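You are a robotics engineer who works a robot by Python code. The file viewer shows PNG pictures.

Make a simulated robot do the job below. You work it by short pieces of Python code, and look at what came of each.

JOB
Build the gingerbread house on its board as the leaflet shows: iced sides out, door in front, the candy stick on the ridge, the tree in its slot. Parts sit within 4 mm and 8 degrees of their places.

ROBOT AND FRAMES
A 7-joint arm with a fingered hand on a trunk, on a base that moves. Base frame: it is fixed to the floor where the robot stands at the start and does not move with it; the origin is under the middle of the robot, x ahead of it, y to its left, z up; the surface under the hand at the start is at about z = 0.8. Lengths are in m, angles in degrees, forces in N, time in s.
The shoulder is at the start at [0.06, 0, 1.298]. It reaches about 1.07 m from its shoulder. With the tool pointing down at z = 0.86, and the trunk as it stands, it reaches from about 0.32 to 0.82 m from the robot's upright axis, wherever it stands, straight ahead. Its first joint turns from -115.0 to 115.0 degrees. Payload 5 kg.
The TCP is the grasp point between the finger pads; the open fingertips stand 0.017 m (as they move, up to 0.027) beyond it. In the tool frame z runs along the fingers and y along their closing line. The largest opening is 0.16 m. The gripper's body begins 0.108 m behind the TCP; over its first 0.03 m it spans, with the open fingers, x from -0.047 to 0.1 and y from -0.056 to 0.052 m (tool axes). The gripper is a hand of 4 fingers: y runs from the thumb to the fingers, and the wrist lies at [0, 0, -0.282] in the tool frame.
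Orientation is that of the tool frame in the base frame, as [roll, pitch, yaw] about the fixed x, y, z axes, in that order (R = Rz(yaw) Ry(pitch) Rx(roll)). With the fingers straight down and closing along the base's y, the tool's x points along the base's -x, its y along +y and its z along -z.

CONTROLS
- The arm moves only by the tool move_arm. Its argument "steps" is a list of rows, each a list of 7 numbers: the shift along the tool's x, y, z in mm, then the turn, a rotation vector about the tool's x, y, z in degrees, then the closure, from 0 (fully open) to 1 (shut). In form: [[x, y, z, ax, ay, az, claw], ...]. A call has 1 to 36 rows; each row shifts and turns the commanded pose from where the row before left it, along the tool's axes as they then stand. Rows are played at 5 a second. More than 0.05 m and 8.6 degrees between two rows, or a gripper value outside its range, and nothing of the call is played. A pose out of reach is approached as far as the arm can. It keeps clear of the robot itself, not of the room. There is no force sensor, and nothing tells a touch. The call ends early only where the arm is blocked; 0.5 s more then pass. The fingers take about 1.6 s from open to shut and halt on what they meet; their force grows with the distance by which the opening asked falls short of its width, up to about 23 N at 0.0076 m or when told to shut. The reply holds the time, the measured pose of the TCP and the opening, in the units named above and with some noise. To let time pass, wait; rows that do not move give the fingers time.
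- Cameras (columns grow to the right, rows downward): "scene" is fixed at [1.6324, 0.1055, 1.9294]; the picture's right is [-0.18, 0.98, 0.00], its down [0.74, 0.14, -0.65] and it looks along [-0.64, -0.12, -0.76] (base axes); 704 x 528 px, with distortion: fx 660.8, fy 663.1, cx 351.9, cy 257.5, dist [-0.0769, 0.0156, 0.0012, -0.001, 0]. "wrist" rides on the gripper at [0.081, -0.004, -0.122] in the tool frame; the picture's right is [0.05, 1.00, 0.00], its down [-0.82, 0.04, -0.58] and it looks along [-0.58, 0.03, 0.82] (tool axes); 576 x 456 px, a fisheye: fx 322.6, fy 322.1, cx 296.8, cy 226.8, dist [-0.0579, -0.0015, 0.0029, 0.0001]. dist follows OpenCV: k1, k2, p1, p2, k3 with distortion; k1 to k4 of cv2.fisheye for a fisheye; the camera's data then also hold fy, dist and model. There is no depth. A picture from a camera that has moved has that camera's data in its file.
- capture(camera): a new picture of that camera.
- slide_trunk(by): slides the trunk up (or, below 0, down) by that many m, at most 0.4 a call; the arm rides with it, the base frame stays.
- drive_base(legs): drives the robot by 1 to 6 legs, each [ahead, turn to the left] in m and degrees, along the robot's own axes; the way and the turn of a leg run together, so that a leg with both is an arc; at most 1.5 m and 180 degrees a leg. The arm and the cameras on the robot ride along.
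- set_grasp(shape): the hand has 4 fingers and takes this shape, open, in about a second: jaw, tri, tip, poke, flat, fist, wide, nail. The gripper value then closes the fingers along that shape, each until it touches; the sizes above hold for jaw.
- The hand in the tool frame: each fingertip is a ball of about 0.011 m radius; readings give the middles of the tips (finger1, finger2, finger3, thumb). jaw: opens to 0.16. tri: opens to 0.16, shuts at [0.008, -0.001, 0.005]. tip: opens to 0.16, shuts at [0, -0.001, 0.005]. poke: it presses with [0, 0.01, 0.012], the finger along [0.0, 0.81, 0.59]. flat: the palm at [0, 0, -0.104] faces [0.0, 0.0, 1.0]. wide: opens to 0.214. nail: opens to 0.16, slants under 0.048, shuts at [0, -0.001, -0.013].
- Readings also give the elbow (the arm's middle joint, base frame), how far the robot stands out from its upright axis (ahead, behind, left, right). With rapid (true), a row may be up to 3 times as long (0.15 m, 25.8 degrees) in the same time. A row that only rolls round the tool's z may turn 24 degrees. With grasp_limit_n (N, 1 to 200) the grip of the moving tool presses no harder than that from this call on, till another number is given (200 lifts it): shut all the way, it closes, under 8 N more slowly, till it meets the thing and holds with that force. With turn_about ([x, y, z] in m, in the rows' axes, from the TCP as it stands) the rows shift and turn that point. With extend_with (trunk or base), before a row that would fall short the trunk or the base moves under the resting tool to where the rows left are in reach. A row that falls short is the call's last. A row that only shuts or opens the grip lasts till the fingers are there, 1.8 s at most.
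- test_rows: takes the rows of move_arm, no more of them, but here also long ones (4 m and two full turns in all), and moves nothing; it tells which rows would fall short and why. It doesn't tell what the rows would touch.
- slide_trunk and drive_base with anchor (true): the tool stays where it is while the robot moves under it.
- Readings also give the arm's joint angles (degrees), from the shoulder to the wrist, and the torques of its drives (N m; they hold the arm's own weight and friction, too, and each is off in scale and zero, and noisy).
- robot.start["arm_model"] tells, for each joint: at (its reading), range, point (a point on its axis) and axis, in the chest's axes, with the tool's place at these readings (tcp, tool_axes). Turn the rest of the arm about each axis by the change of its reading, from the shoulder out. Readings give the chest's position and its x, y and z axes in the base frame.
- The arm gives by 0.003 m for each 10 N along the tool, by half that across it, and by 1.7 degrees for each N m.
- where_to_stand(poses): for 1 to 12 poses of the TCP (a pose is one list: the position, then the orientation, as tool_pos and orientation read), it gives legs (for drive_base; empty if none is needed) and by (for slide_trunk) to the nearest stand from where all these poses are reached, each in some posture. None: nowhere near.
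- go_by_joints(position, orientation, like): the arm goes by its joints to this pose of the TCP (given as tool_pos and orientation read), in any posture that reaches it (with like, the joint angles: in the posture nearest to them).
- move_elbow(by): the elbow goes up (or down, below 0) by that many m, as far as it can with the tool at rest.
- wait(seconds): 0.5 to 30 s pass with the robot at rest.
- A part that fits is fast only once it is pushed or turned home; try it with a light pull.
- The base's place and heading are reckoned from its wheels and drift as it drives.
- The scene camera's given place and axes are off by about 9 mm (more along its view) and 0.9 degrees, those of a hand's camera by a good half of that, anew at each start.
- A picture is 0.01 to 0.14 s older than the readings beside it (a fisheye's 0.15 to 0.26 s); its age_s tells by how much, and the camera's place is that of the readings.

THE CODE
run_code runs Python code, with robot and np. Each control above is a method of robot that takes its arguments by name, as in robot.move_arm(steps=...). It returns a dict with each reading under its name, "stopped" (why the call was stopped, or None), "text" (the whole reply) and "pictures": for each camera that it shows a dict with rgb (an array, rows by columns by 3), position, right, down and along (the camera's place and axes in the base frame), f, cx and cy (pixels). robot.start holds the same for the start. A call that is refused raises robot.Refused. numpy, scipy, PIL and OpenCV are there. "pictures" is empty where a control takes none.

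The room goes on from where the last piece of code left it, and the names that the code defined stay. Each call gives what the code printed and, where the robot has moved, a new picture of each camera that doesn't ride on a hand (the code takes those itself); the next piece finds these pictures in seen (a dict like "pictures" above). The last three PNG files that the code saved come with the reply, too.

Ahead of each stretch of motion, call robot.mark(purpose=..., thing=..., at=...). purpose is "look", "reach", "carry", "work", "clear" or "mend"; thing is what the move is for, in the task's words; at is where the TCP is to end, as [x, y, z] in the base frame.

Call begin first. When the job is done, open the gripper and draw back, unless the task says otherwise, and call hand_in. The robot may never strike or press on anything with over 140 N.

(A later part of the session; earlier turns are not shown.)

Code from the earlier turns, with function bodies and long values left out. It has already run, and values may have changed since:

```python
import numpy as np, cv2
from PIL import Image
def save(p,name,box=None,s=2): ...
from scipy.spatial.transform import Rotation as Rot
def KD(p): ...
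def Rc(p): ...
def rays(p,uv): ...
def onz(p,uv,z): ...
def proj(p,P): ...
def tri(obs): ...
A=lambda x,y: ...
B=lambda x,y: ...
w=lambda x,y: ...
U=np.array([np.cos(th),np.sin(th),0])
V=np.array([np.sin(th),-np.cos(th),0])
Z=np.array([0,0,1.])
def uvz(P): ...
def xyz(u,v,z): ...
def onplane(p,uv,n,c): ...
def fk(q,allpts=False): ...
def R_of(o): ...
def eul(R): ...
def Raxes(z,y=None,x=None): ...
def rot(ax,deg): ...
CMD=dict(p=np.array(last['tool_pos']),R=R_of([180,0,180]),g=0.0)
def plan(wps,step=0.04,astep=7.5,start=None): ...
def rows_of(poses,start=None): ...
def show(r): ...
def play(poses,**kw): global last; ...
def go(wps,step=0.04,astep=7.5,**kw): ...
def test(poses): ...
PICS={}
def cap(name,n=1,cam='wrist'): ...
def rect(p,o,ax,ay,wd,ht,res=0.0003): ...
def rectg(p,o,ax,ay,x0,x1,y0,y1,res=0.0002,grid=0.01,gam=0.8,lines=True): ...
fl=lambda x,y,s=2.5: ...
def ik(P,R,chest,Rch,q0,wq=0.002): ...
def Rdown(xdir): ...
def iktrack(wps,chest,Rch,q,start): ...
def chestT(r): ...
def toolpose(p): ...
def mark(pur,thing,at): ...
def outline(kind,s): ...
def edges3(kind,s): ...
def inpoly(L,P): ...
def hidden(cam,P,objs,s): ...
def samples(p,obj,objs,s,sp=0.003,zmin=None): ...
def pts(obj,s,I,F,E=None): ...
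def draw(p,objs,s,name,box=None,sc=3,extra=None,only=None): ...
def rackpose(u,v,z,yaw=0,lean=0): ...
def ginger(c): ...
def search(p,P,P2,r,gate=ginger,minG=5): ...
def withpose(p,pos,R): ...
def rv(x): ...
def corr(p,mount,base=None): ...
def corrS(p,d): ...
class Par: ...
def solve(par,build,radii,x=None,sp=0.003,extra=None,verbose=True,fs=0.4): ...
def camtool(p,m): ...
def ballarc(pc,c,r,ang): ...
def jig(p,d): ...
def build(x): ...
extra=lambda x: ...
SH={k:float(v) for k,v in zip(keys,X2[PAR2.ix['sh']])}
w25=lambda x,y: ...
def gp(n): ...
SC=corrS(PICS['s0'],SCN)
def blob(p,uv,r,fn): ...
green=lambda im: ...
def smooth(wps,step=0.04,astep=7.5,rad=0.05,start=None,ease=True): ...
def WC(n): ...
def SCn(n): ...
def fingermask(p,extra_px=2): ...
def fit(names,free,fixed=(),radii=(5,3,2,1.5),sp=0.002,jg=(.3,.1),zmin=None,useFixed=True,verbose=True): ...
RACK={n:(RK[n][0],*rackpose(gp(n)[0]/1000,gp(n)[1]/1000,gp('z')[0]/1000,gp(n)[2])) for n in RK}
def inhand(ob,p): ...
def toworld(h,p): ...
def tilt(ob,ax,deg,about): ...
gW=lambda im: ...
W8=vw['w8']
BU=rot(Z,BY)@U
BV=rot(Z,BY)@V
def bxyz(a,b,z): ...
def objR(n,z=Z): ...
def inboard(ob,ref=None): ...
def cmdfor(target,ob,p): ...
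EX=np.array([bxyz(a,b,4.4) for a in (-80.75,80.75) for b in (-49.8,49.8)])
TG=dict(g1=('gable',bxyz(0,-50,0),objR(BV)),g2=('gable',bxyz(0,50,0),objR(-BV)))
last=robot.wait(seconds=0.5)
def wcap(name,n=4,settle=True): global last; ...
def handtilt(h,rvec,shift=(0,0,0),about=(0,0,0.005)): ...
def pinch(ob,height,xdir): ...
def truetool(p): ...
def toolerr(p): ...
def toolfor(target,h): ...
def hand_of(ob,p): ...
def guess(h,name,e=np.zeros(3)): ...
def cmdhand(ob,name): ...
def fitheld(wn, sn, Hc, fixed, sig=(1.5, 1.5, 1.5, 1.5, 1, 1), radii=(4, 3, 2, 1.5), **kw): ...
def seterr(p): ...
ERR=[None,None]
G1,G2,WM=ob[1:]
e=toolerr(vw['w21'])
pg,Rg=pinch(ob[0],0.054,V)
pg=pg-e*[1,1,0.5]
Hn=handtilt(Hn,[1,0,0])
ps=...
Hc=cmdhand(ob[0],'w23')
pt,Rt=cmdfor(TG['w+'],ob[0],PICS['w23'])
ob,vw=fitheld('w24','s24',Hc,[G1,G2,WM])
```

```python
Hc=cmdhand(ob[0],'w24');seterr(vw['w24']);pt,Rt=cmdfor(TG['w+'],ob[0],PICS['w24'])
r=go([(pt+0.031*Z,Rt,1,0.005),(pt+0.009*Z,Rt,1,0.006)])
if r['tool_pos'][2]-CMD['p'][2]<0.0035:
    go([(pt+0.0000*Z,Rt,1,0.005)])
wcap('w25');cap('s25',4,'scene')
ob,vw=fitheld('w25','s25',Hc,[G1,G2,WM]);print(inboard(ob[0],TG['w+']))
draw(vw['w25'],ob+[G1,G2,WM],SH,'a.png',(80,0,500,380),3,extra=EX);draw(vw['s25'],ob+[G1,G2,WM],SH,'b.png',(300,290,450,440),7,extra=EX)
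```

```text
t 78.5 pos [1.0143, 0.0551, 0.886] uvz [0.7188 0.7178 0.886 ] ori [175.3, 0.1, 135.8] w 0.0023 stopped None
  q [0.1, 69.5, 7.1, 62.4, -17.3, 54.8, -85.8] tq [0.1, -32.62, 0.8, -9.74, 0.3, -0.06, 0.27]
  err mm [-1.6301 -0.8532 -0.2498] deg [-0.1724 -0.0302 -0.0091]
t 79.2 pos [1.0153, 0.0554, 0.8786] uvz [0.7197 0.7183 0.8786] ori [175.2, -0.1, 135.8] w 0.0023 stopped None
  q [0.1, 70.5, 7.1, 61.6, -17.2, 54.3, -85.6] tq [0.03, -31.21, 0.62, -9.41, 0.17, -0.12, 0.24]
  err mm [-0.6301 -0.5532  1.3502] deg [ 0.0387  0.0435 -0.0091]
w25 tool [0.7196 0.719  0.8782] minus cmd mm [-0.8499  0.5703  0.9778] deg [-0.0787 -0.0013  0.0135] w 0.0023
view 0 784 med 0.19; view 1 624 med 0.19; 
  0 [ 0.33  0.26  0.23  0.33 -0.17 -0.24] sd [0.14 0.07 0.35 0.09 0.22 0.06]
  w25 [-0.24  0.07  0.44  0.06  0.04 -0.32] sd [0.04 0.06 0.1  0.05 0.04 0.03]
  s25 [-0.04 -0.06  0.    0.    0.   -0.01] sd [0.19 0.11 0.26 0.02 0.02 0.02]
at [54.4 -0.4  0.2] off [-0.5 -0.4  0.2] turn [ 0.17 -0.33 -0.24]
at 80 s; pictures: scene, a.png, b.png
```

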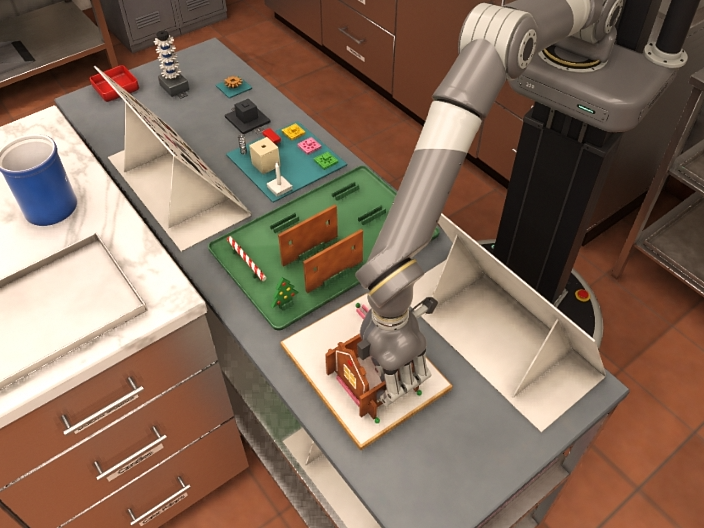

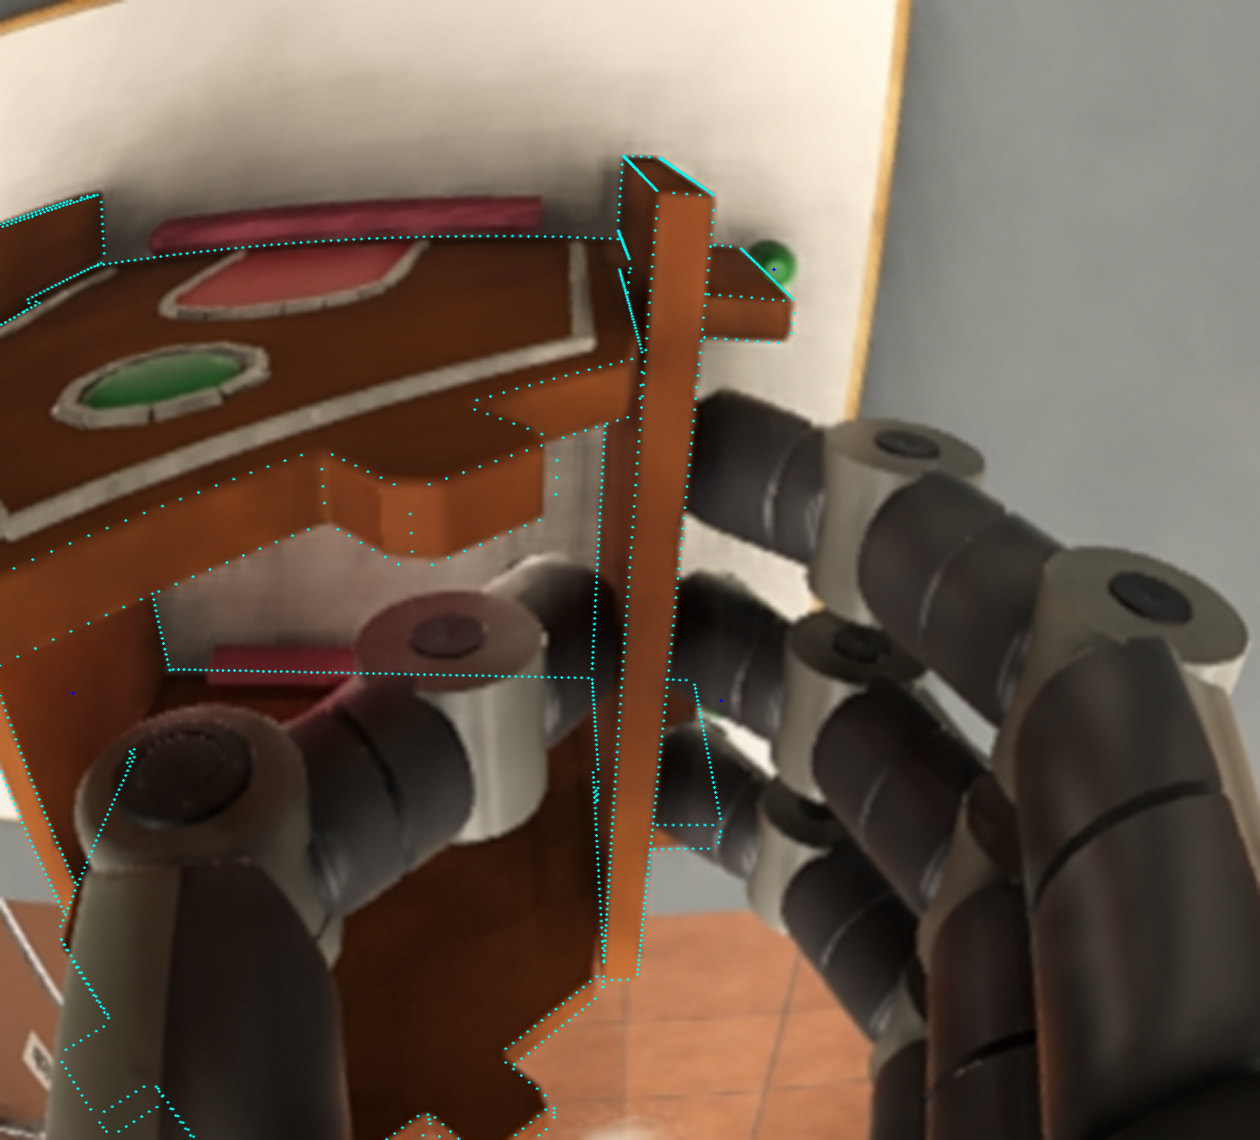

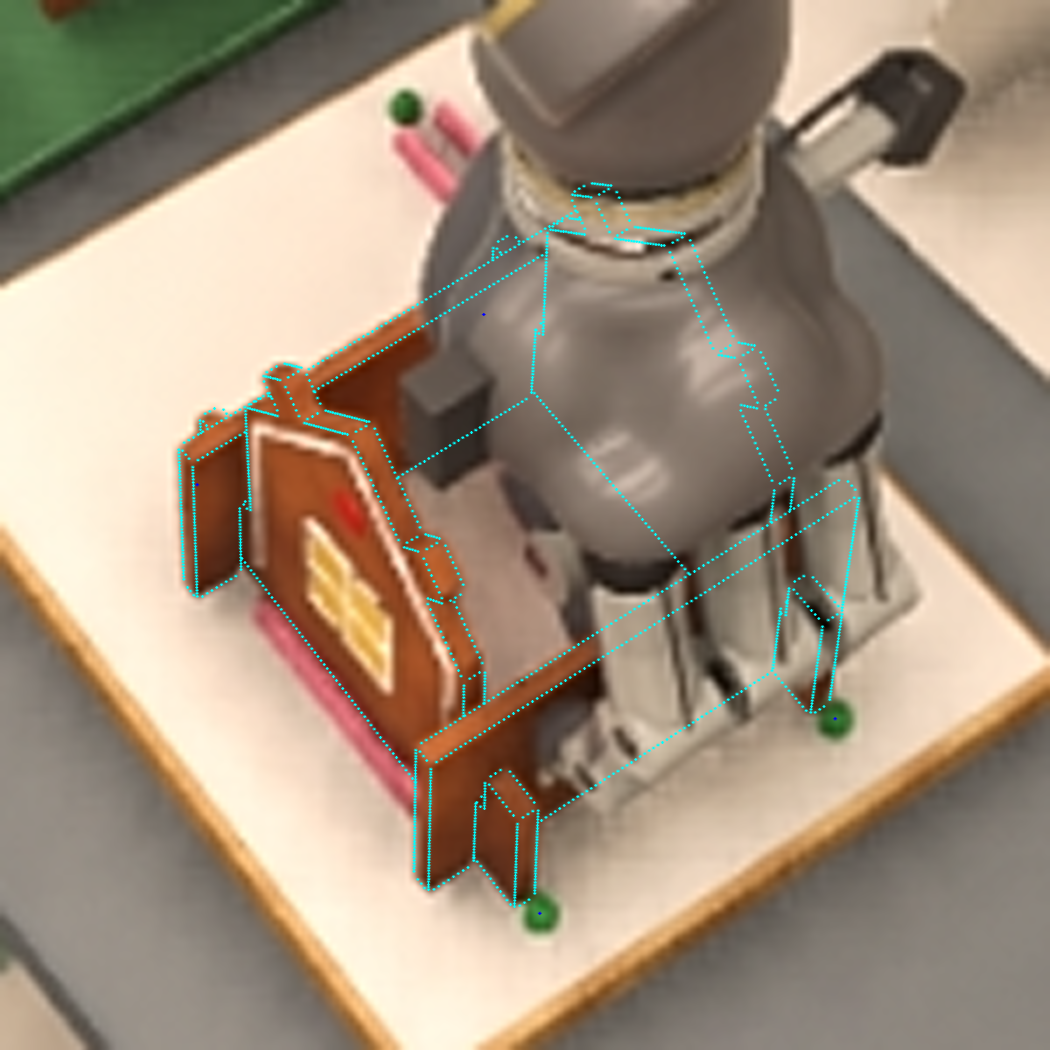

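```python
WP=ob[0];VW25=vw['w25']
o,R=G1[1],G1[2];sgn=1
a_=rectg(VW25,o-0.003*BV,BU,Z,-0.005,0.06,0.075,0.14,0.0001,grid=0.005,gam=0.5)
_,v16=fit(['w16'],[(*RACK['r1'],[.1,.1,.1,.05,.05,.05])],[RACK['r2']],radii=(4,3,2,1.5),jg=(1.5,.3),verbose=False)
o,R=RACK['r1'][1:];b_=rectg(v16['w16'],o-0.003*R[:,1],R[:,0],Z,0.02,0.085,0.04,0.105,0.0001,grid=0.005)
Image.fromarray(np.hstack([a_,b_])).save('a.png')
_,v15=fit(['w14'],[(*RACK['r2'],[.1,.1,.1,.05,.05,.05])],[G1,RACK['r1']],radii=(4,3,2,1.5),jg=(1,.2),verbose=False)
o,R=RACK['r2'][1:]
ims=[rectg(p,o+0.003*R[:,1],R[:,0],Z,0.06,0.18,-0.005,0.105,0.0002) for p in (v15['w14'],SC,W8)]
Image.fromarray(np.hstack(ims)).save('b.png')
save(PICS['w7'],'c.png',(320,340,400,440),8)
```

```text
at 80 s; pictures: a.png, b.png, c.png
```

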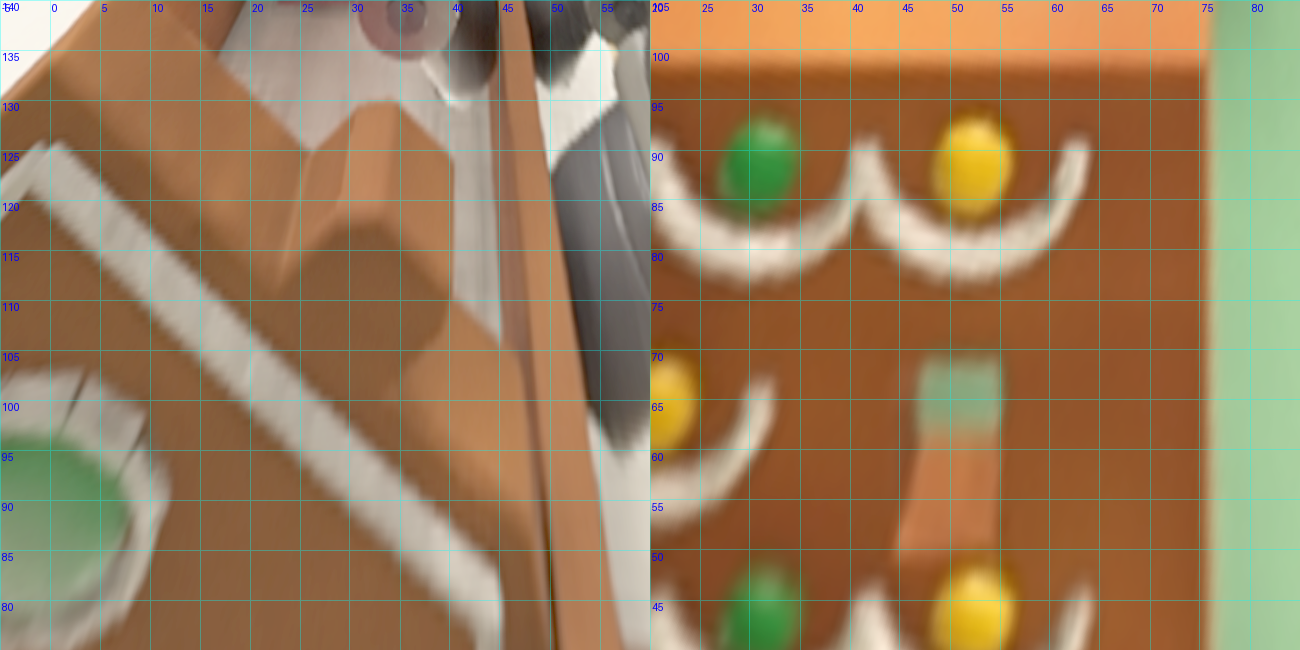

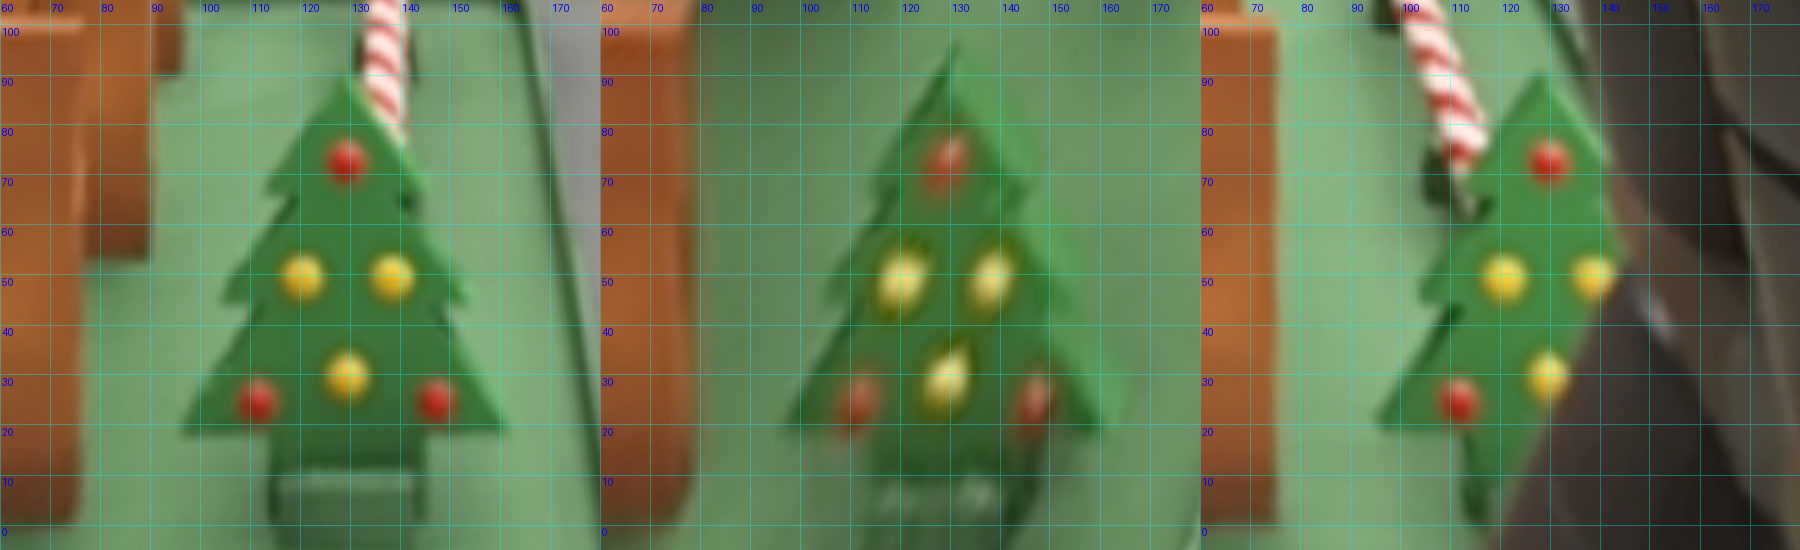

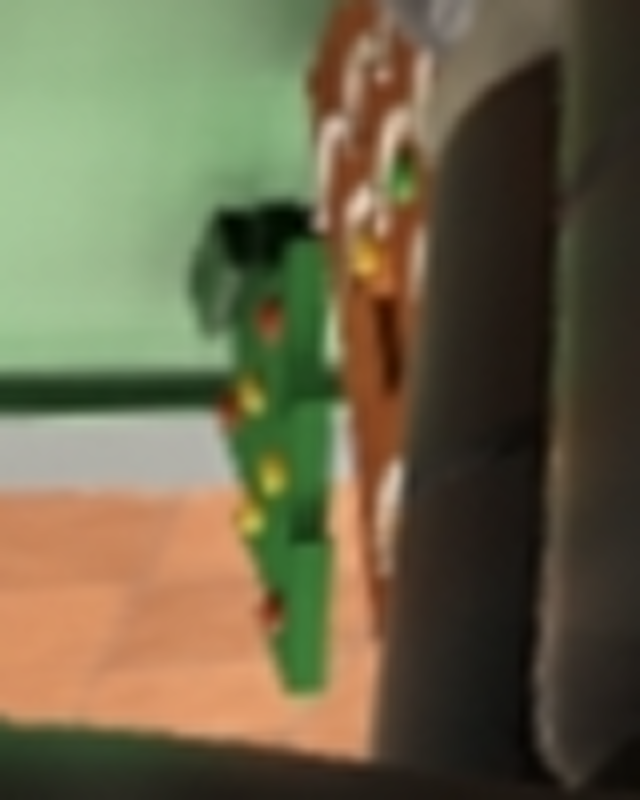

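```python
ch,Rch=chestT(last);print(uvz(ch))
def endgrasp(ob,th,h=0.058,depth=-0.001,roll=0):
    k,o,R=ob;a,n=R[:,0],R[:,1];t=np.radians(th)
    Rt=Raxes(np.cos(t)*n-np.sin(t)*R[:,2],y=a)@rot([0,0,1],roll)
    return o+h*R[:,2]-0.003*n-Rt@np.array([0,-0.0012,depth]),Rt
q0=np.array(last['joint angles'])
for nm in ('r1','r2'):
  for th in (15,20):
    for dz in (0,-0.1,-0.2):
        P,R=endgrasp(RACK[nm],th);c=ch+dz*Z;q=q0.copy();s=dict(CMD);worst=0
        for p,r,g in plan([(xyz(.35,.6,1.05),Rdown(U),0),(P-0.04*R[:,2],R,0),(P,R,0)],0.08,15,start=s):
            q,e_=ik(p,r,c,Rch,q);worst=max(worst,e_)
        J=fk(q,True)[2]@Rch.T+c
        print(nm,th,dz,np.round(q),'res %.2f'%e_,'elbow',uvz(J[3]).round(2),'j5',uvz(J[4]).round(2),'wrist',uvz(J[5]).round(3))
for nm in ('r1','r2'):
    P,R=endgrasp(RACK[nm],17)
    print(nm);test(plan([(CMD['p']+0.12*Z,None,0),(xyz(.35,.6,1.05),Rdown(U),0),(P-0.04*R[:,2],R,0),(P,R,0)],0.08,15))
```

```text
[ 0.49   -0.0115  1.299 ]
r1 15 0 [ 53. 111.   0.  12.   1. 139. -98.] res 1.58 elbow [0.28 0.31 1.13] j5 [0.2  0.41 1.09] wrist [0.05  0.583 0.95 ]
r1 15 -0.1 [  52.   93.   -0.   33.   -1.  141. -103.] res 0.00 elbow [0.26 0.34 1.14] j5 [0.18 0.44 1.09] wrist [0.04  0.604 0.935]
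r1 15 -0.2 [  52.   78.    0.   49.   -1.  139. -102.] res 0.00 elbow [0.26 0.34 1.14] j5 [0.18 0.44 1.1 ] wrist [0.04  0.603 0.935]
r1 20 0 [ 52. 109.   0.  12.  -0. 137. -96.] res 0.70 elbow [0.28 0.32 1.13] j5 [0.2  0.42 1.1 ] wrist [0.052 0.595 0.965]
r1 20 -0.1 [ 52.  88.   0.  41.   2. 130. -98.] res 0.00 elbow [0.26 0.35 1.17] j5 [0.18 0.44 1.13] wrist [0.048 0.604 0.959]
r1 20 -0.2 [ 52.  74.   1.  53.   2. 132. -98.] res 0.00 elbow [0.26 0.34 1.17] j5 [0.18 0.44 1.12] wrist [0.048 0.604 0.959]
r2 15 0 [ 46.  99.   1.  39.  13. 122. -97.] res 0.00 elbow [0.29 0.36 1.2 ] j5 [0.23 0.46 1.13] wrist [0.135 0.606 0.935]
r2 15 -0.1 [ 46.  82.   1.  59.  14. 119. -97.] res 0.00 elbow [0.29 0.37 1.21] j5 [0.23 0.46 1.14] wrist [0.135 0.606 0.935]
r2 15 -0.2 [ 46.  69.   1.  69.  13. 122. -97.] res 0.00 elbow [0.29 0.36 1.2 ] j5 [0.23 0.45 1.13] wrist [0.135 0.606 0.935]
r2 20 0 [ 46.  94.   1.  47.  15. 113. -94.] res 0.00 elbow [0.29 0.37 1.24] j5 [0.23 0.46 1.16] wrist [0.143 0.606 0.959]
r2 20 -0.1 [ 46.  78.   1.  63.  16. 112. -94.] res 0.00 elbow [0.29 0.37 1.24] j5 [0.23 0.46 1.17] wrist [0.143 0.606 0.959]
r2 20 -0.2 [ 46.  66.   1.  71.  14. 116. -93.] res 0.00 elbow [0.3  0.36 1.22] j5 [0.24 0.45 1.16] wrist [0.143 0.606 0.959]
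r1
would fall short: row 13, 14 (row 13: the arm is stretched; short by 0.023 m and 8.0 degrees; the last pose is in reach with the trunk moved by -0.05 m; with extend_with the robot looks for a place from which the rows are in reach)
fingertips at the last pose, as now bent (base frame): [[0.68, -0.175, 0.89], [0.674, -0.181, 0.861], [0.667, -0.186, 0.832], [0.654, -0.165, 0.862]]
r2
every row is in reach
fingertips at the last pose, as now bent (base frame): [[0.745, -0.106, 0.889], [0.738, -0.112, 0.861], [0.732, -0.117, 0.832], [0.719, -0.096, 0.861]]
at 80 s; pictures: scene
```

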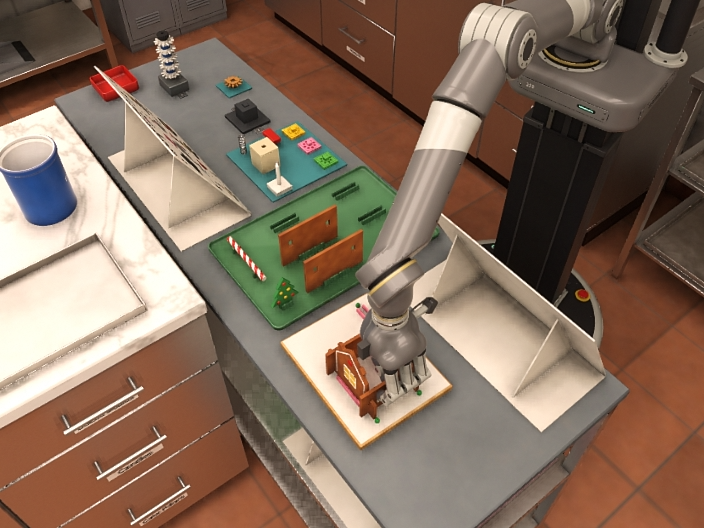

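```python
pg,Rg=pinch(RACK['r2'],0.074,V);p0=CMD['p'].copy()
mark('clear','second side wall',p0+0.11*Z)
play(plan([(None,None,0.8)]))
mark('reach','first roof',pg)
R0=CMD['R'].copy()
play(smooth([(p0+0.105*Z,None,0.8),(xyz(.57,.69,1.0),rot(Z,90)@Rg,0.78),(xyz(.42,.615,0.975),Rg,0.78),(pg+0.055*Z-xyz(-.001,.002,.0005),Rg,0.78)],rad=0.025,astep=8.2))
wcap('w26');cap('s26',4,'scene')
ob,vw=fit(['w26','s26'],[(*RACK['r2'],[.5,.5,.5,.3,.3,.3]),(*G1,[1,1,.3,2,.3,1]),(*G2,[1,1,.3,2,.3,1]),(*WM,[1,1,1,2,1,1]),(*WP,[1,1,1,2,1,1])],[RACK['r1']],radii=(4,3,2,1.5),zmin=0.011,sp=0.003,jg=(1.5,.3))
G1,G2,WM,WP=ob[1:]
for o_,k in zip(ob[1:],['g1','g2','w-','w+']): print(k,inboard(o_,TG[k]))
e=toolerr(vw['w26'])
draw(vw['w26'],ob+[RACK['r1']],SH,'a.png',None,2);draw(vw['s26'],ob,SH,'b.png',(300,290,450,440),7,extra=EX)
```

```text
t 81.1 pos [1.0149, 0.0549, 0.8765] uvz [0.719  0.7184 0.8765] ori [175.3, 0.0, 135.7] w 0.0307 stopped None
  q [0.1, 70.6, 7.1, 61.6, -17.2, 54.2, -85.6] tq [0.26, -33.03, 1.2, -9.87, 0.29, 0.01, 0.18]
  err mm [-1.0301 -1.0532 -0.7498] deg [-0.1027  0.0416 -0.1091]
t 87.0 pos [0.7256, -0.1034, 0.9387] uvz [0.4079 0.6089 0.9387] ori [176.0, 0.0, -42.9] w 0.0329 stopped None
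  q [-7.6, 55.9, -37.3, 98.0, 30.2, 47.2, 40.8] tq [0.0, -26.05, -8.45, -6.33, 0.1, -0.22, 0.21]
  err mm [-1.1013 -0.9705  0.4344] deg [-0.      0.      0.3721]
w26 tool [0.4079 0.6094 0.9391] minus cmd mm [-1.4745  0.2681  0.8304] deg [0.0134 0.0533 0.3193] w 0.0329
view 0 488 med 0.11; view 1 1007 med 0.12; 
  0 [-0.06 -0.09  0.1   0.03  0.02 -0.12] sd [0.21 0.22 0.36 0.13 0.2  0.07]
  1 [0.32 0.05 0.03 0.08 0.05 0.12] sd [0.3  0.24 0.26 0.17 0.23 0.18]
  2 [ 0.09 -0.02 -0.01  0.   -0.07  0.04] sd [0.37 0.29 0.3  0.23 0.25 0.22]
  3 [ 0.05 -0.06 -0.09  0.03  0.34 -0.2 ] sd [0.28 0.29 0.37 0.31 0.24 0.22]
  4 [ 0.25 -0.03 -0.11 -0.27  0.25  0.24] sd [0.45 0.45 0.88 0.49 0.53 0.21]
  w26 [ 0.19 -0.65 -0.08 -0.26 -0.09  0.23] sd [0.27 0.28 0.32 0.12 0.11 0.06]
  s26 [ 0.08 -0.13  0.    0.   -0.    0.  ] sd [0.23 0.15 0.25 0.02 0.02 0.02]
g1 at [ -0.1 -50.1   0. ] off [-0.1 -0.1  0. ] turn [ 0.04  0.09 -0.25]
g2 at [ 0.4 49.1 -0. ] off [ 0.4 -0.9 -0. ] turn [ 0.32  0.2  -0.69]
w- at [-55.2   0.    0.6] off [-0.6  0.2  0.6] turn [-0.27 -0.32  0.28]
w+ at [54.6 -0.5  0.1] off [-0.3 -0.5  0.1] turn [-0.08 -0.05 -0.01]
true tool minus cmd [-1.8221  0.8368  0.7479] [-0.2251 -0.0848  0.5482]
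at 87 s; pictures: scene, a.png, b.png
```

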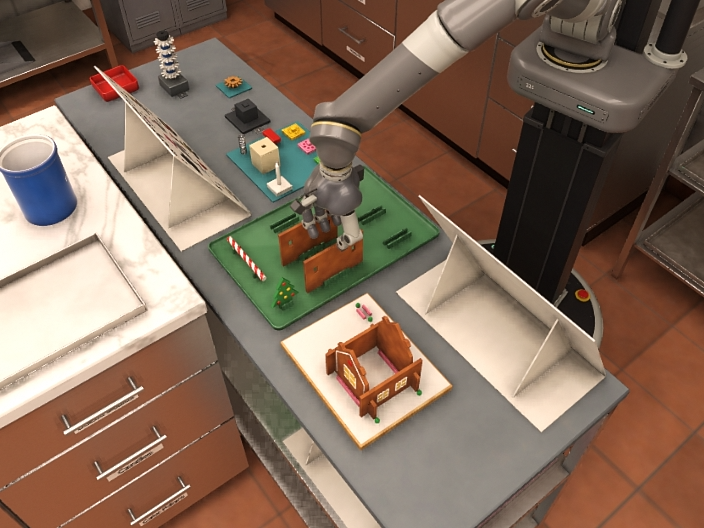

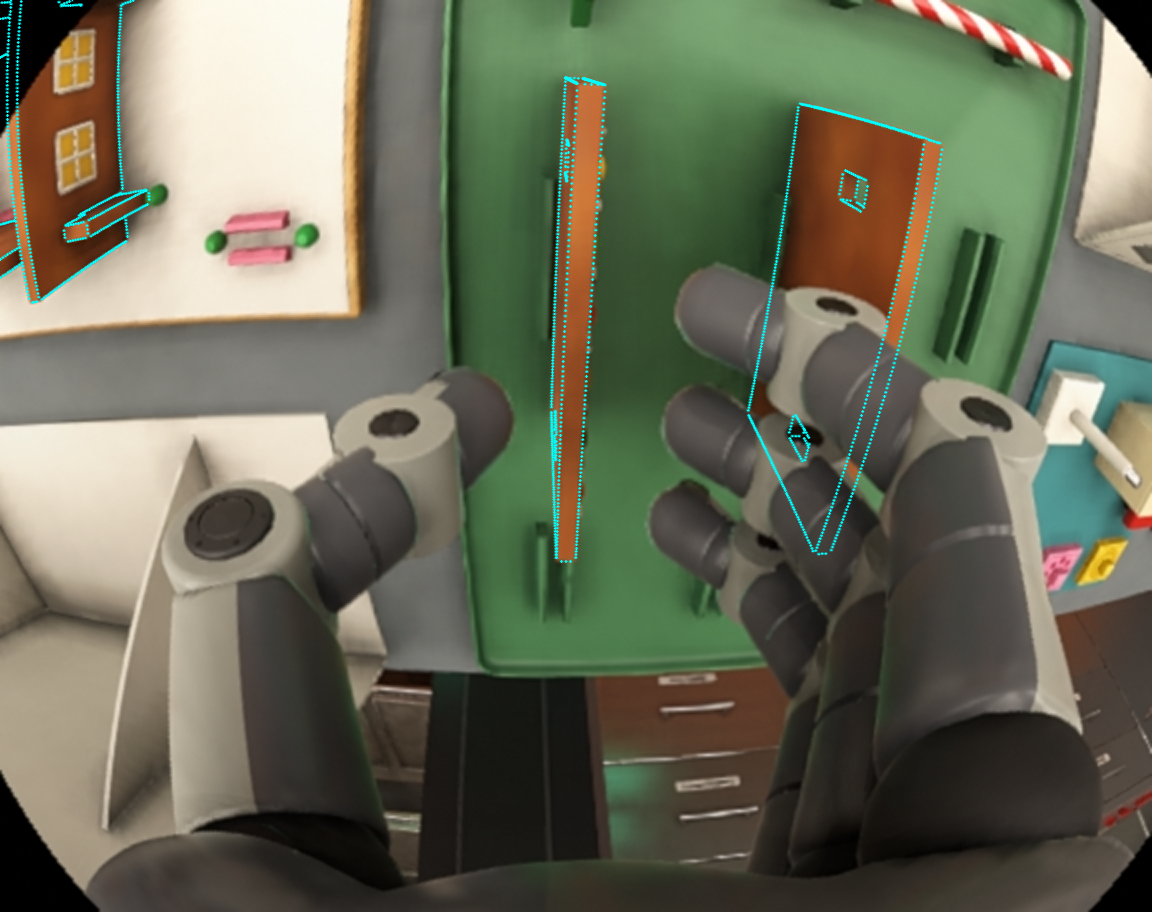

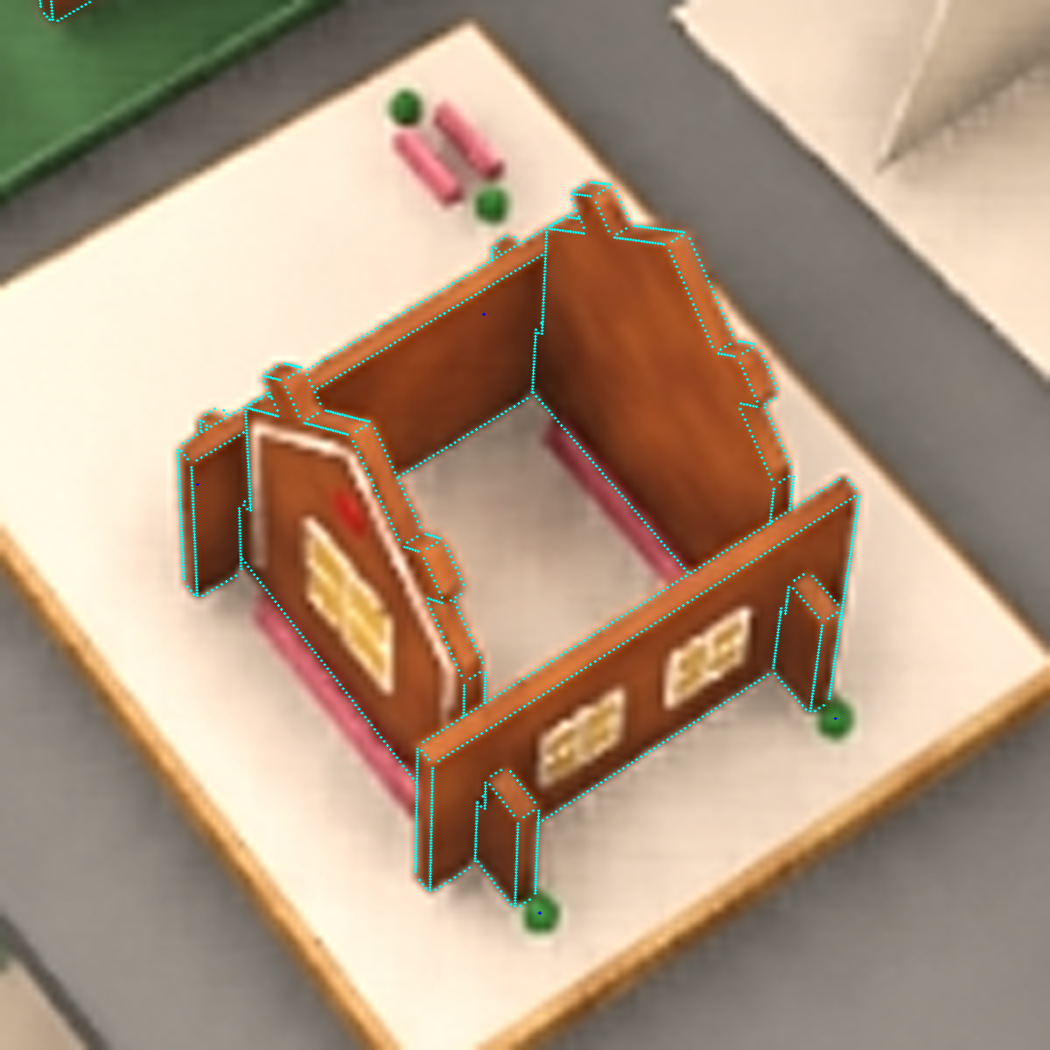

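```python
SH.update(rH=98.8,rh0=29.4,rh1=49.3,ps=39.1,pw=14.6,pl=12.0)
APEX=bxyz(0.2,-0.2,133.0)
def rooftarget(sg,s_top=0.3):
    d=(sg*BU-Z)/2**.5;m=(sg*BU+Z)/2**.5
    return ('roof',APEX+(s_top+SH['rH'])/1000*d+0.003*m,objR(-m,-d)),d,m
TG['r+'],DP,NP=rooftarget(1);TG['r-'],DM,NM=rooftarget(-1)
pg,Rg=pinch(ob[0],0.074,V);Hn=('roof',Rg.T@(ob[0][1]-pg),Rg.T@ob[0][2]);pg=pg-xyz(-.0012,.0015,.0004)
mark('reach','first roof',pg)
go([(pg+0.008*Z,Rg,0.82,0.025),(pg,Rg,0.82),(None,None,1.0)],grasp_limit_n=15)
print(last['fingertips'])
wcap('w27',settle=False);save(PICS['w27'],'a.png',(150,0,500,400),2)
Hn=handtilt(Hn,[2,0,0])
pt,Rt=toolfor(TG['r+'],Hn);print(uvz(pt),eul(Rt))
Rup=rot(Z,180)@Rg
Rmid=rot(BV,-12*np.sign(np.cross(BV,-Z)@BU)*-1)@rot(Z,125)@Rg
print('mid z',uvz(Rmid[:,2]),'final z',uvz(Rt[:,2]))
ps=smooth([(CMD['p']+0.06*Z,None,1),(xyz(.43,.63,1.02),rot(Z,45)@Rg,1),(xyz(.55,.70,1.05),Rmid,1),(pt+0.075*Z+0.02*BU,Rt,1),(pt+0.024*NP,Rt,1)],rad=0.02,astep=8.0)
test(ps);print(len(ps))
for p,R,g in ps[::2]:
    o=(Hn[0],p+R@Hn[1],R@Hn[2]);c=np.array([o[1]+o[2]@[a,0,0] for a in (-.075,.075)]);print(uvz(p).round(3),'bottom corners',uvz(c).round(3).tolist(),'wrist',uvz(p-0.282*R[:,2]).round(2))
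```

```text
t 90.0 pos [0.7263, -0.1047, 0.8825] uvz [0.4074 0.6103 0.8825] ori [175.9, 0.0, -43.4] w 0.0021 stopped None
  q [-5.2, 61.7, -33.9, 95.5, 34.6, 42.7, 40.9] tq [0.27, -26.77, -8.33, -6.17, 0.08, -0.18, 0.19]
  err mm [-0.7993 -2.0453 -0.9641] deg [-0.1124  0.0729 -0.0072]
[[0.03, 0.011, 0.0073], [-0.0003, 0.0124, 0.0059], [-0.0301, 0.0119, 0.006], [0.0001, -0.013, 0.0033]]
w27 tool [0.4075 0.6101 0.883 ] minus cmd mm [-1.9734  0.5602 -0.4248] deg [-0.0586 -0.0457 -0.0533] w 0.0021
[0.6803 0.7145 0.9394] [129.       0.     134.6335]
mid z [ 0.244   0.0703 -0.9672] final z [ 0.7757  0.0466 -0.6293]
every row is in reach
fingertips at the last pose, as now bent (base frame): [[0.984, 0.069, 0.961], [1.005, 0.048, 0.961], [1.027, 0.027, 0.961], [0.993, 0.036, 0.943]]
28
[0.409 0.61  0.903] bottom corners [[0.415, 0.535, 0.824], [0.411, 0.685, 0.824]] wrist [0.43 0.61 1.18]
[0.413 0.613 0.956] bottom corners [[0.408, 0.538, 0.878], [0.425, 0.687, 0.877]] wrist [0.43 0.61 1.24]
[0.42  0.62  0.983] bottom corners [[0.395, 0.549, 0.904], [0.451, 0.688, 0.904]] wrist [0.44 0.61 1.26]
[0.427 0.627 1.01 ] bottom corners [[0.384, 0.566, 0.931], [0.476, 0.685, 0.931]] wrist [0.44 0.62 1.29]
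[0.445 0.639 1.024] bottom corners [[0.388, 0.592, 0.943], [0.508, 0.682, 0.947]] wrist [0.45 0.62 1.3 ]
[0.468 0.652 1.029] bottom corners [[0.404, 0.625, 0.945], [0.544, 0.679, 0.956]] wrist [0.46 0.62 1.31]
[0.491 0.666 1.035] bottom corners [[0.426, 0.659, 0.949], [0.574, 0.673, 0.965]] wrist [0.46 0.63 1.31]
[0.515 0.679 1.041] bottom corners [[0.453, 0.692, 0.952], [0.599, 0.666, 0.973]] wrist [0.47 0.65 1.32]
[0.538 0.693 1.047] bottom corners [[0.485, 0.724, 0.957], [0.618, 0.659, 0.981]] wrist [0.48 0.67 1.32]
[0.568 0.702 1.046] bottom corners [[0.532, 0.751, 0.955], [0.644, 0.655, 0.983]] wrist [0.48 0.67 1.31]
[0.606 0.706 1.037] bottom corners [[0.593, 0.771, 0.95], [0.679, 0.651, 0.977]] wrist [0.48 0.67 1.28]
[0.643 0.71  1.028] bottom corners [[0.656, 0.785, 0.95], [0.713, 0.648, 0.971]] wrist [0.47 0.67 1.25]
[0.681 0.714 1.019] bottom corners [[0.72, 0.793, 0.955], [0.744, 0.645, 0.963]] wrist [0.48 0.69 1.21]
[0.698 0.716 0.976] bottom corners [[0.749, 0.794, 0.92], [0.758, 0.644, 0.92]] wrist [0.48 0.7  1.15]
at 90 s; pictures: scene, a.png
```

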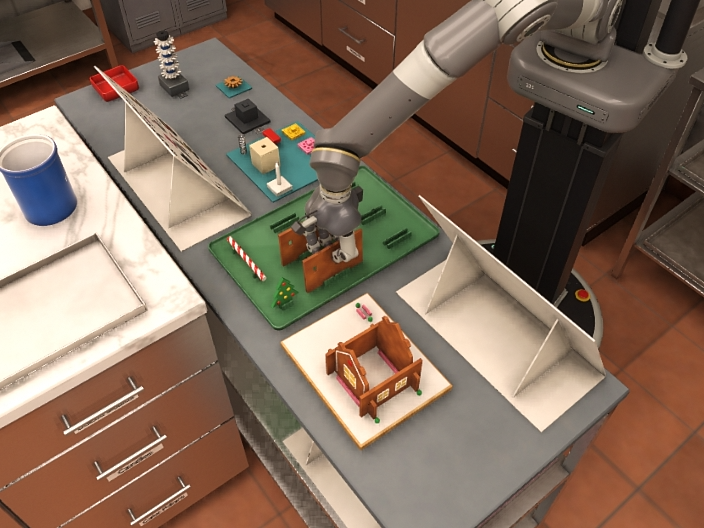

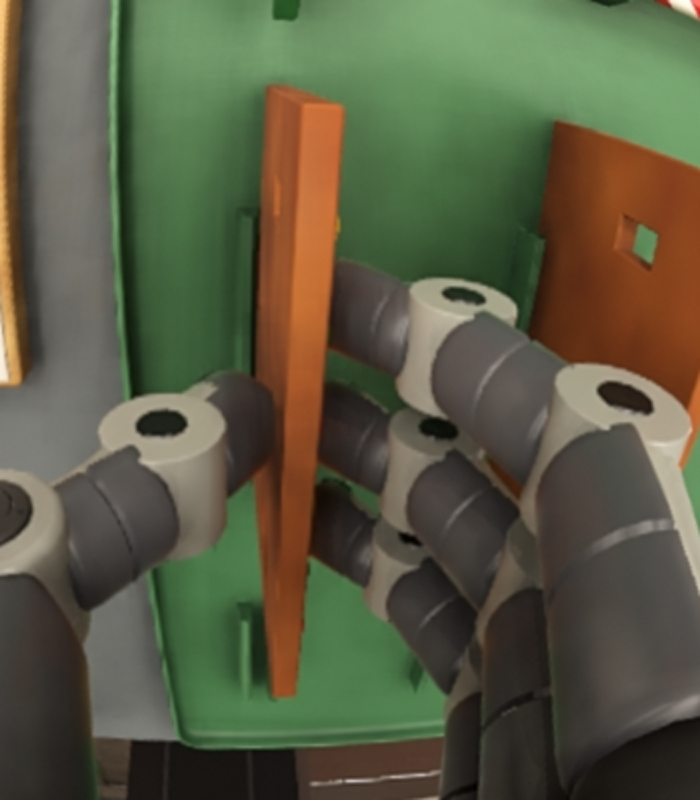

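```python
from scipy.spatial import cKDTree
def cloud(ob,sp=0.004):
    k,o,R=ob;L=outline(k,SH);lo_,hi_=L[0].min(0),L[0].max(0)
    g=np.stack(np.meshgrid(np.arange(lo_[0],hi_[0],sp),np.arange(lo_[1],hi_[1],sp)),-1).reshape(-1,2);g=g[inpoly(L,g)]
    for l in L:
        for a,b in zip(l,np.roll(l,-1,0)): g=np.vstack([g,a+(b-a)*np.linspace(0,1,int(np.linalg.norm(b-a)/sp*2)+2)[:,None]])
    P=np.vstack([np.c_[g[:,0],np.full(len(g),t),g[:,1]] for t in (-.003,.003)]);return P@R.T+o
def clearance(ps,Q,objs):
    T=cKDTree(np.vstack([cloud(o) for o in objs]));return np.round([T.query(Q@R.T+p)[0].min()*1000 for p,R,g in ps]).astype(int)
ps=smooth([(CMD['p']+0.06*Z,None,1),(xyz(.43,.63,1.025),rot(Z,45)@Rg,1),(xyz(.55,.70,1.075),Rmid,1),(pt+0.105*Z+0.02*BU,Rt,1),(pt+0.024*NP,Rt,1)],rad=0.02,astep=8.0)
print(clearance(ps,cloud(Hn),[G1,G2,WM,WP,RACK['r1']]));test(ps)
mark('carry','first roof',pt)
play(ps)
wcap('w28');cap('s28',4,'scene');print(last['fingertips'])
ERR[:]=[xyz(0,0,0.0),np.eye(3)]
HOUSE=[G1,G2,WM,WP]
g0=guess(Hn,'w28')
draw(WC('w28'),[g0]+HOUSE,SH,'a.png',(60,0,500,400),3,extra=EX);draw(SCn('s28'),[g0]+HOUSE,SH,'b.png',(300,290,450,440),7,extra=EX)
```

```text
[90 90 85 79 74 70 71 75 82 90 91 81 74 69 66 66 68 69 62 55 48 41 28 38 51 68 54 26 12]
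every row is in reach
fingertips at the last pose, as now bent (base frame): [[0.985, 0.069, 0.961], [1.006, 0.048, 0.962], [1.027, 0.027, 0.962], [0.994, 0.036, 0.943]]
t 96.3 pos [0.9958, 0.0403, 0.9538] uvz [0.6954 0.7139 0.9538] ori [129.0, 0.2, 134.6] w 0.002 stopped None
  q [35.1, 73.4, 34.3, 73.0, 11.0, 54.0, -129.8] tq [0.52, -30.56, 8.35, -6.96, 1.31, 1.0, 0.23]
  err mm [-2.4372 -0.277  -2.5958] deg [-0.1424 -0.1405 -0.0335]
w28 tool [0.6967 0.7152 0.9553] minus cmd mm [-0.5455 -0.3247 -1.0694] deg [-0.1958 -0.0069 -0.028 ] w 0.002
[[0.03, 0.011, 0.0073], [-0.0003, 0.0124, 0.0059], [-0.0301, 0.0119, 0.006], [0.0001, -0.013, 0.0033]]
at 97 s; pictures: scene, a.png, b.png
```

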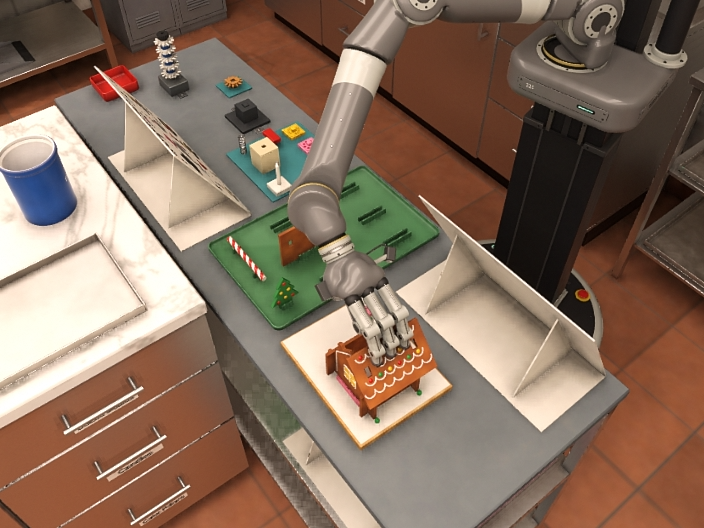

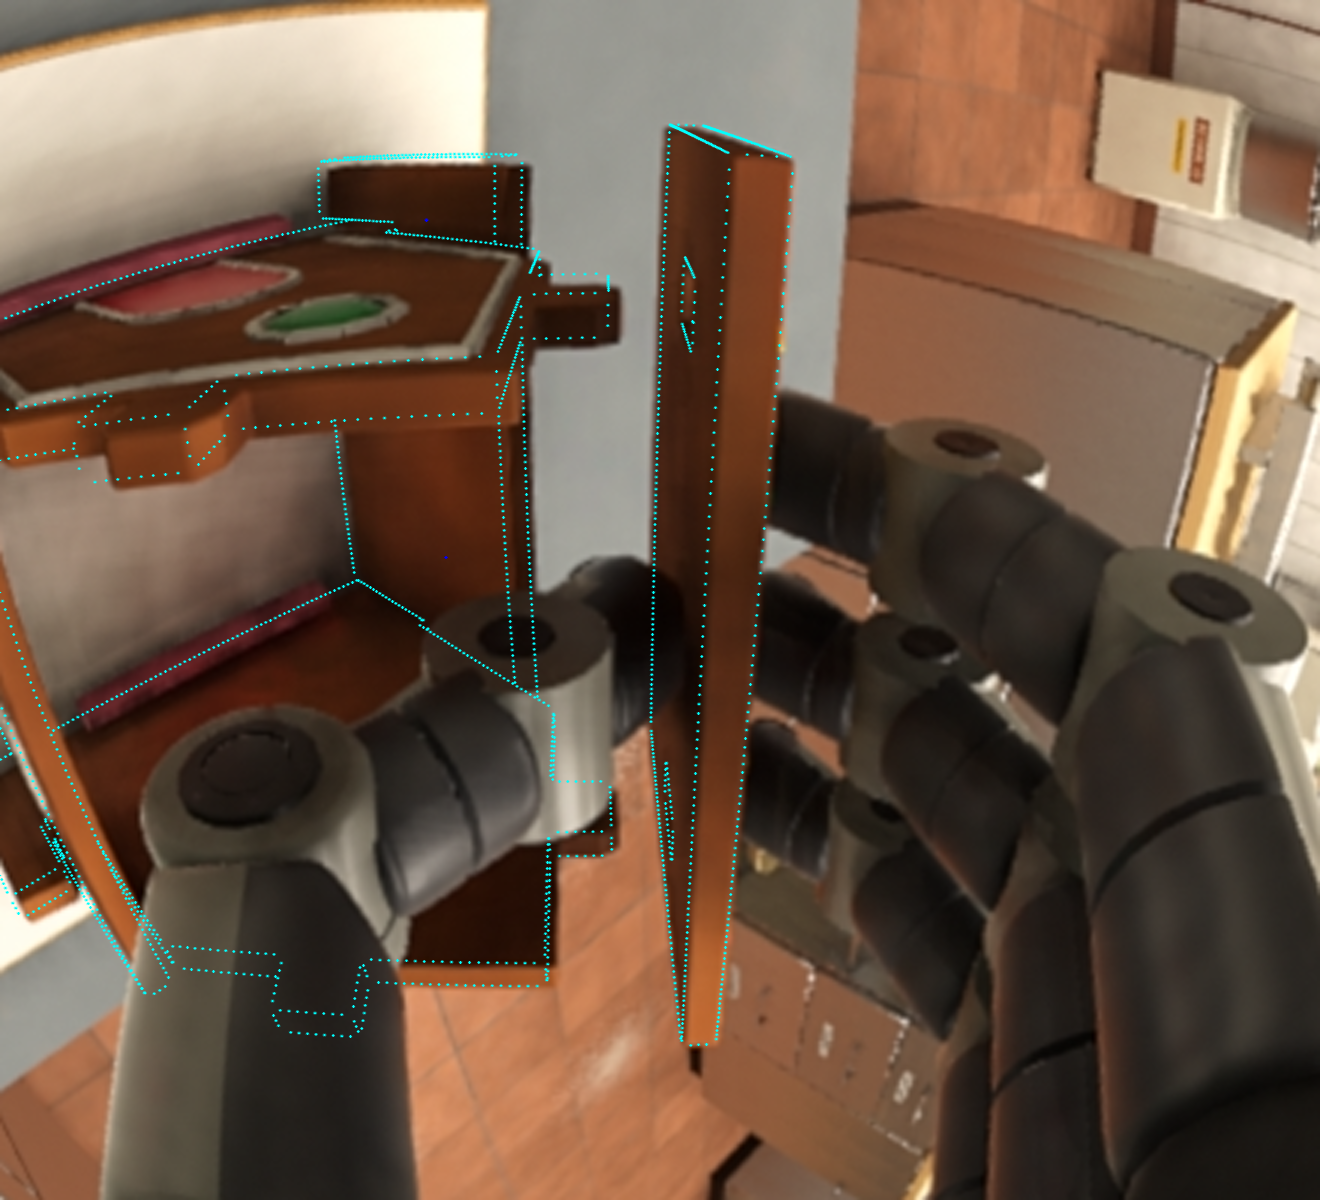

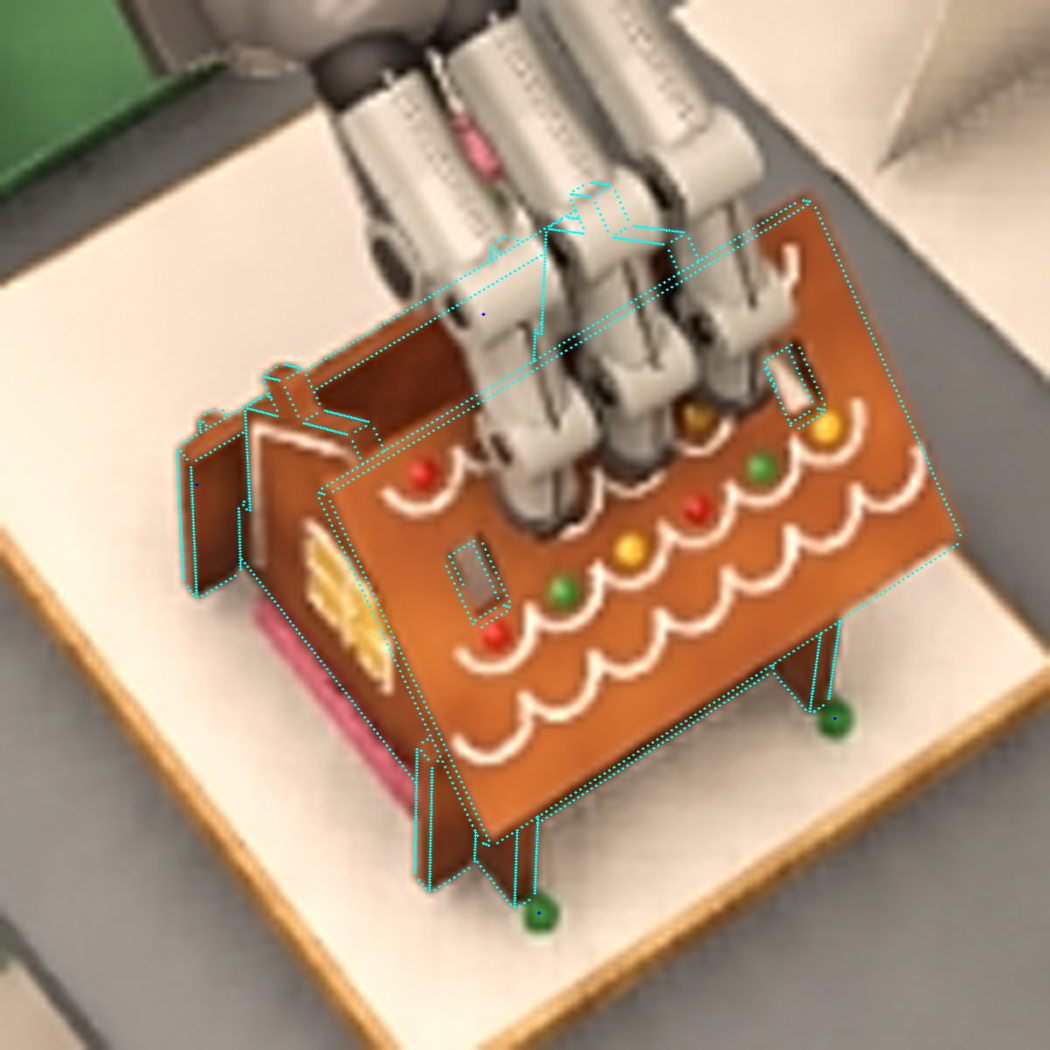

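```python
def inroof(ob,sg):
    t,d,m=rooftarget(sg,0);M=np.c_[d,BV,m];hc=np.array([0,0,(SH['rH']-39.35)/1000])
    off=[((ob[1]+ob[2]@(hc+[a,0,0]))-(t[1]+t[2]@(hc+[a,0,0])))@M*1000 for a in (-.05,.05)]
    return 'holes off (down-slope, along ridge, out) %s %s turn %s'%(off[0].round(1),off[1].round(1),(np.degrees(Rot.from_matrix(ob[2]@t[2].T).as_rotvec())@M).round(2))
R_=PICS['w28']['cR'];ERR[:]=[R_@np.array([0.0012,-0.002,0]),np.eye(3)]
Hg=('roof',Hn[1]+R_.T@ERR[0],Hn[2])
ob,vw=fitheld('w28','s28',Hg,HOUSE,sig=(2,2,2,2,1.5,1.5),radii=(5,4,3,2,1.5));print(inroof(ob[0],1));toolerr(vw['w28'])
draw(vw['w28'],ob+HOUSE,SH,'a.png',(60,0,500,400),3,extra=EX);draw(vw['s28'],ob+HOUSE,SH,'b.png',(300,290,450,440),7,extra=EX)
```

```text
view 0 1220 med 0.16; view 1 874 med 0.16; 
  0 [ 0.43 -0.13  1.16  0.63  0.24  0.23] sd [0.1  0.06 0.14 0.06 0.1  0.05]
  w28 [-1.77 -0.12  0.06  0.03 -0.27  0.23] sd [0.07 0.06 0.07 0.04 0.04 0.03]
  s28 [-0.08 -0.16 -0.1   0.    0.   -0.  ] sd [0.18 0.1  0.25 0.02 0.02 0.02]
holes off (down-slope, along ridge, out) [-0.9 -1.7 22.4] [-0.4 -1.7 22. ] turn [-0.23 -0.63 -0.24]
true tool minus cmd [-2.4533 -2.5055 -1.5031] [-0.1812  0.2025  0.2316]
at 97 s; pictures: a.png, b.png
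```

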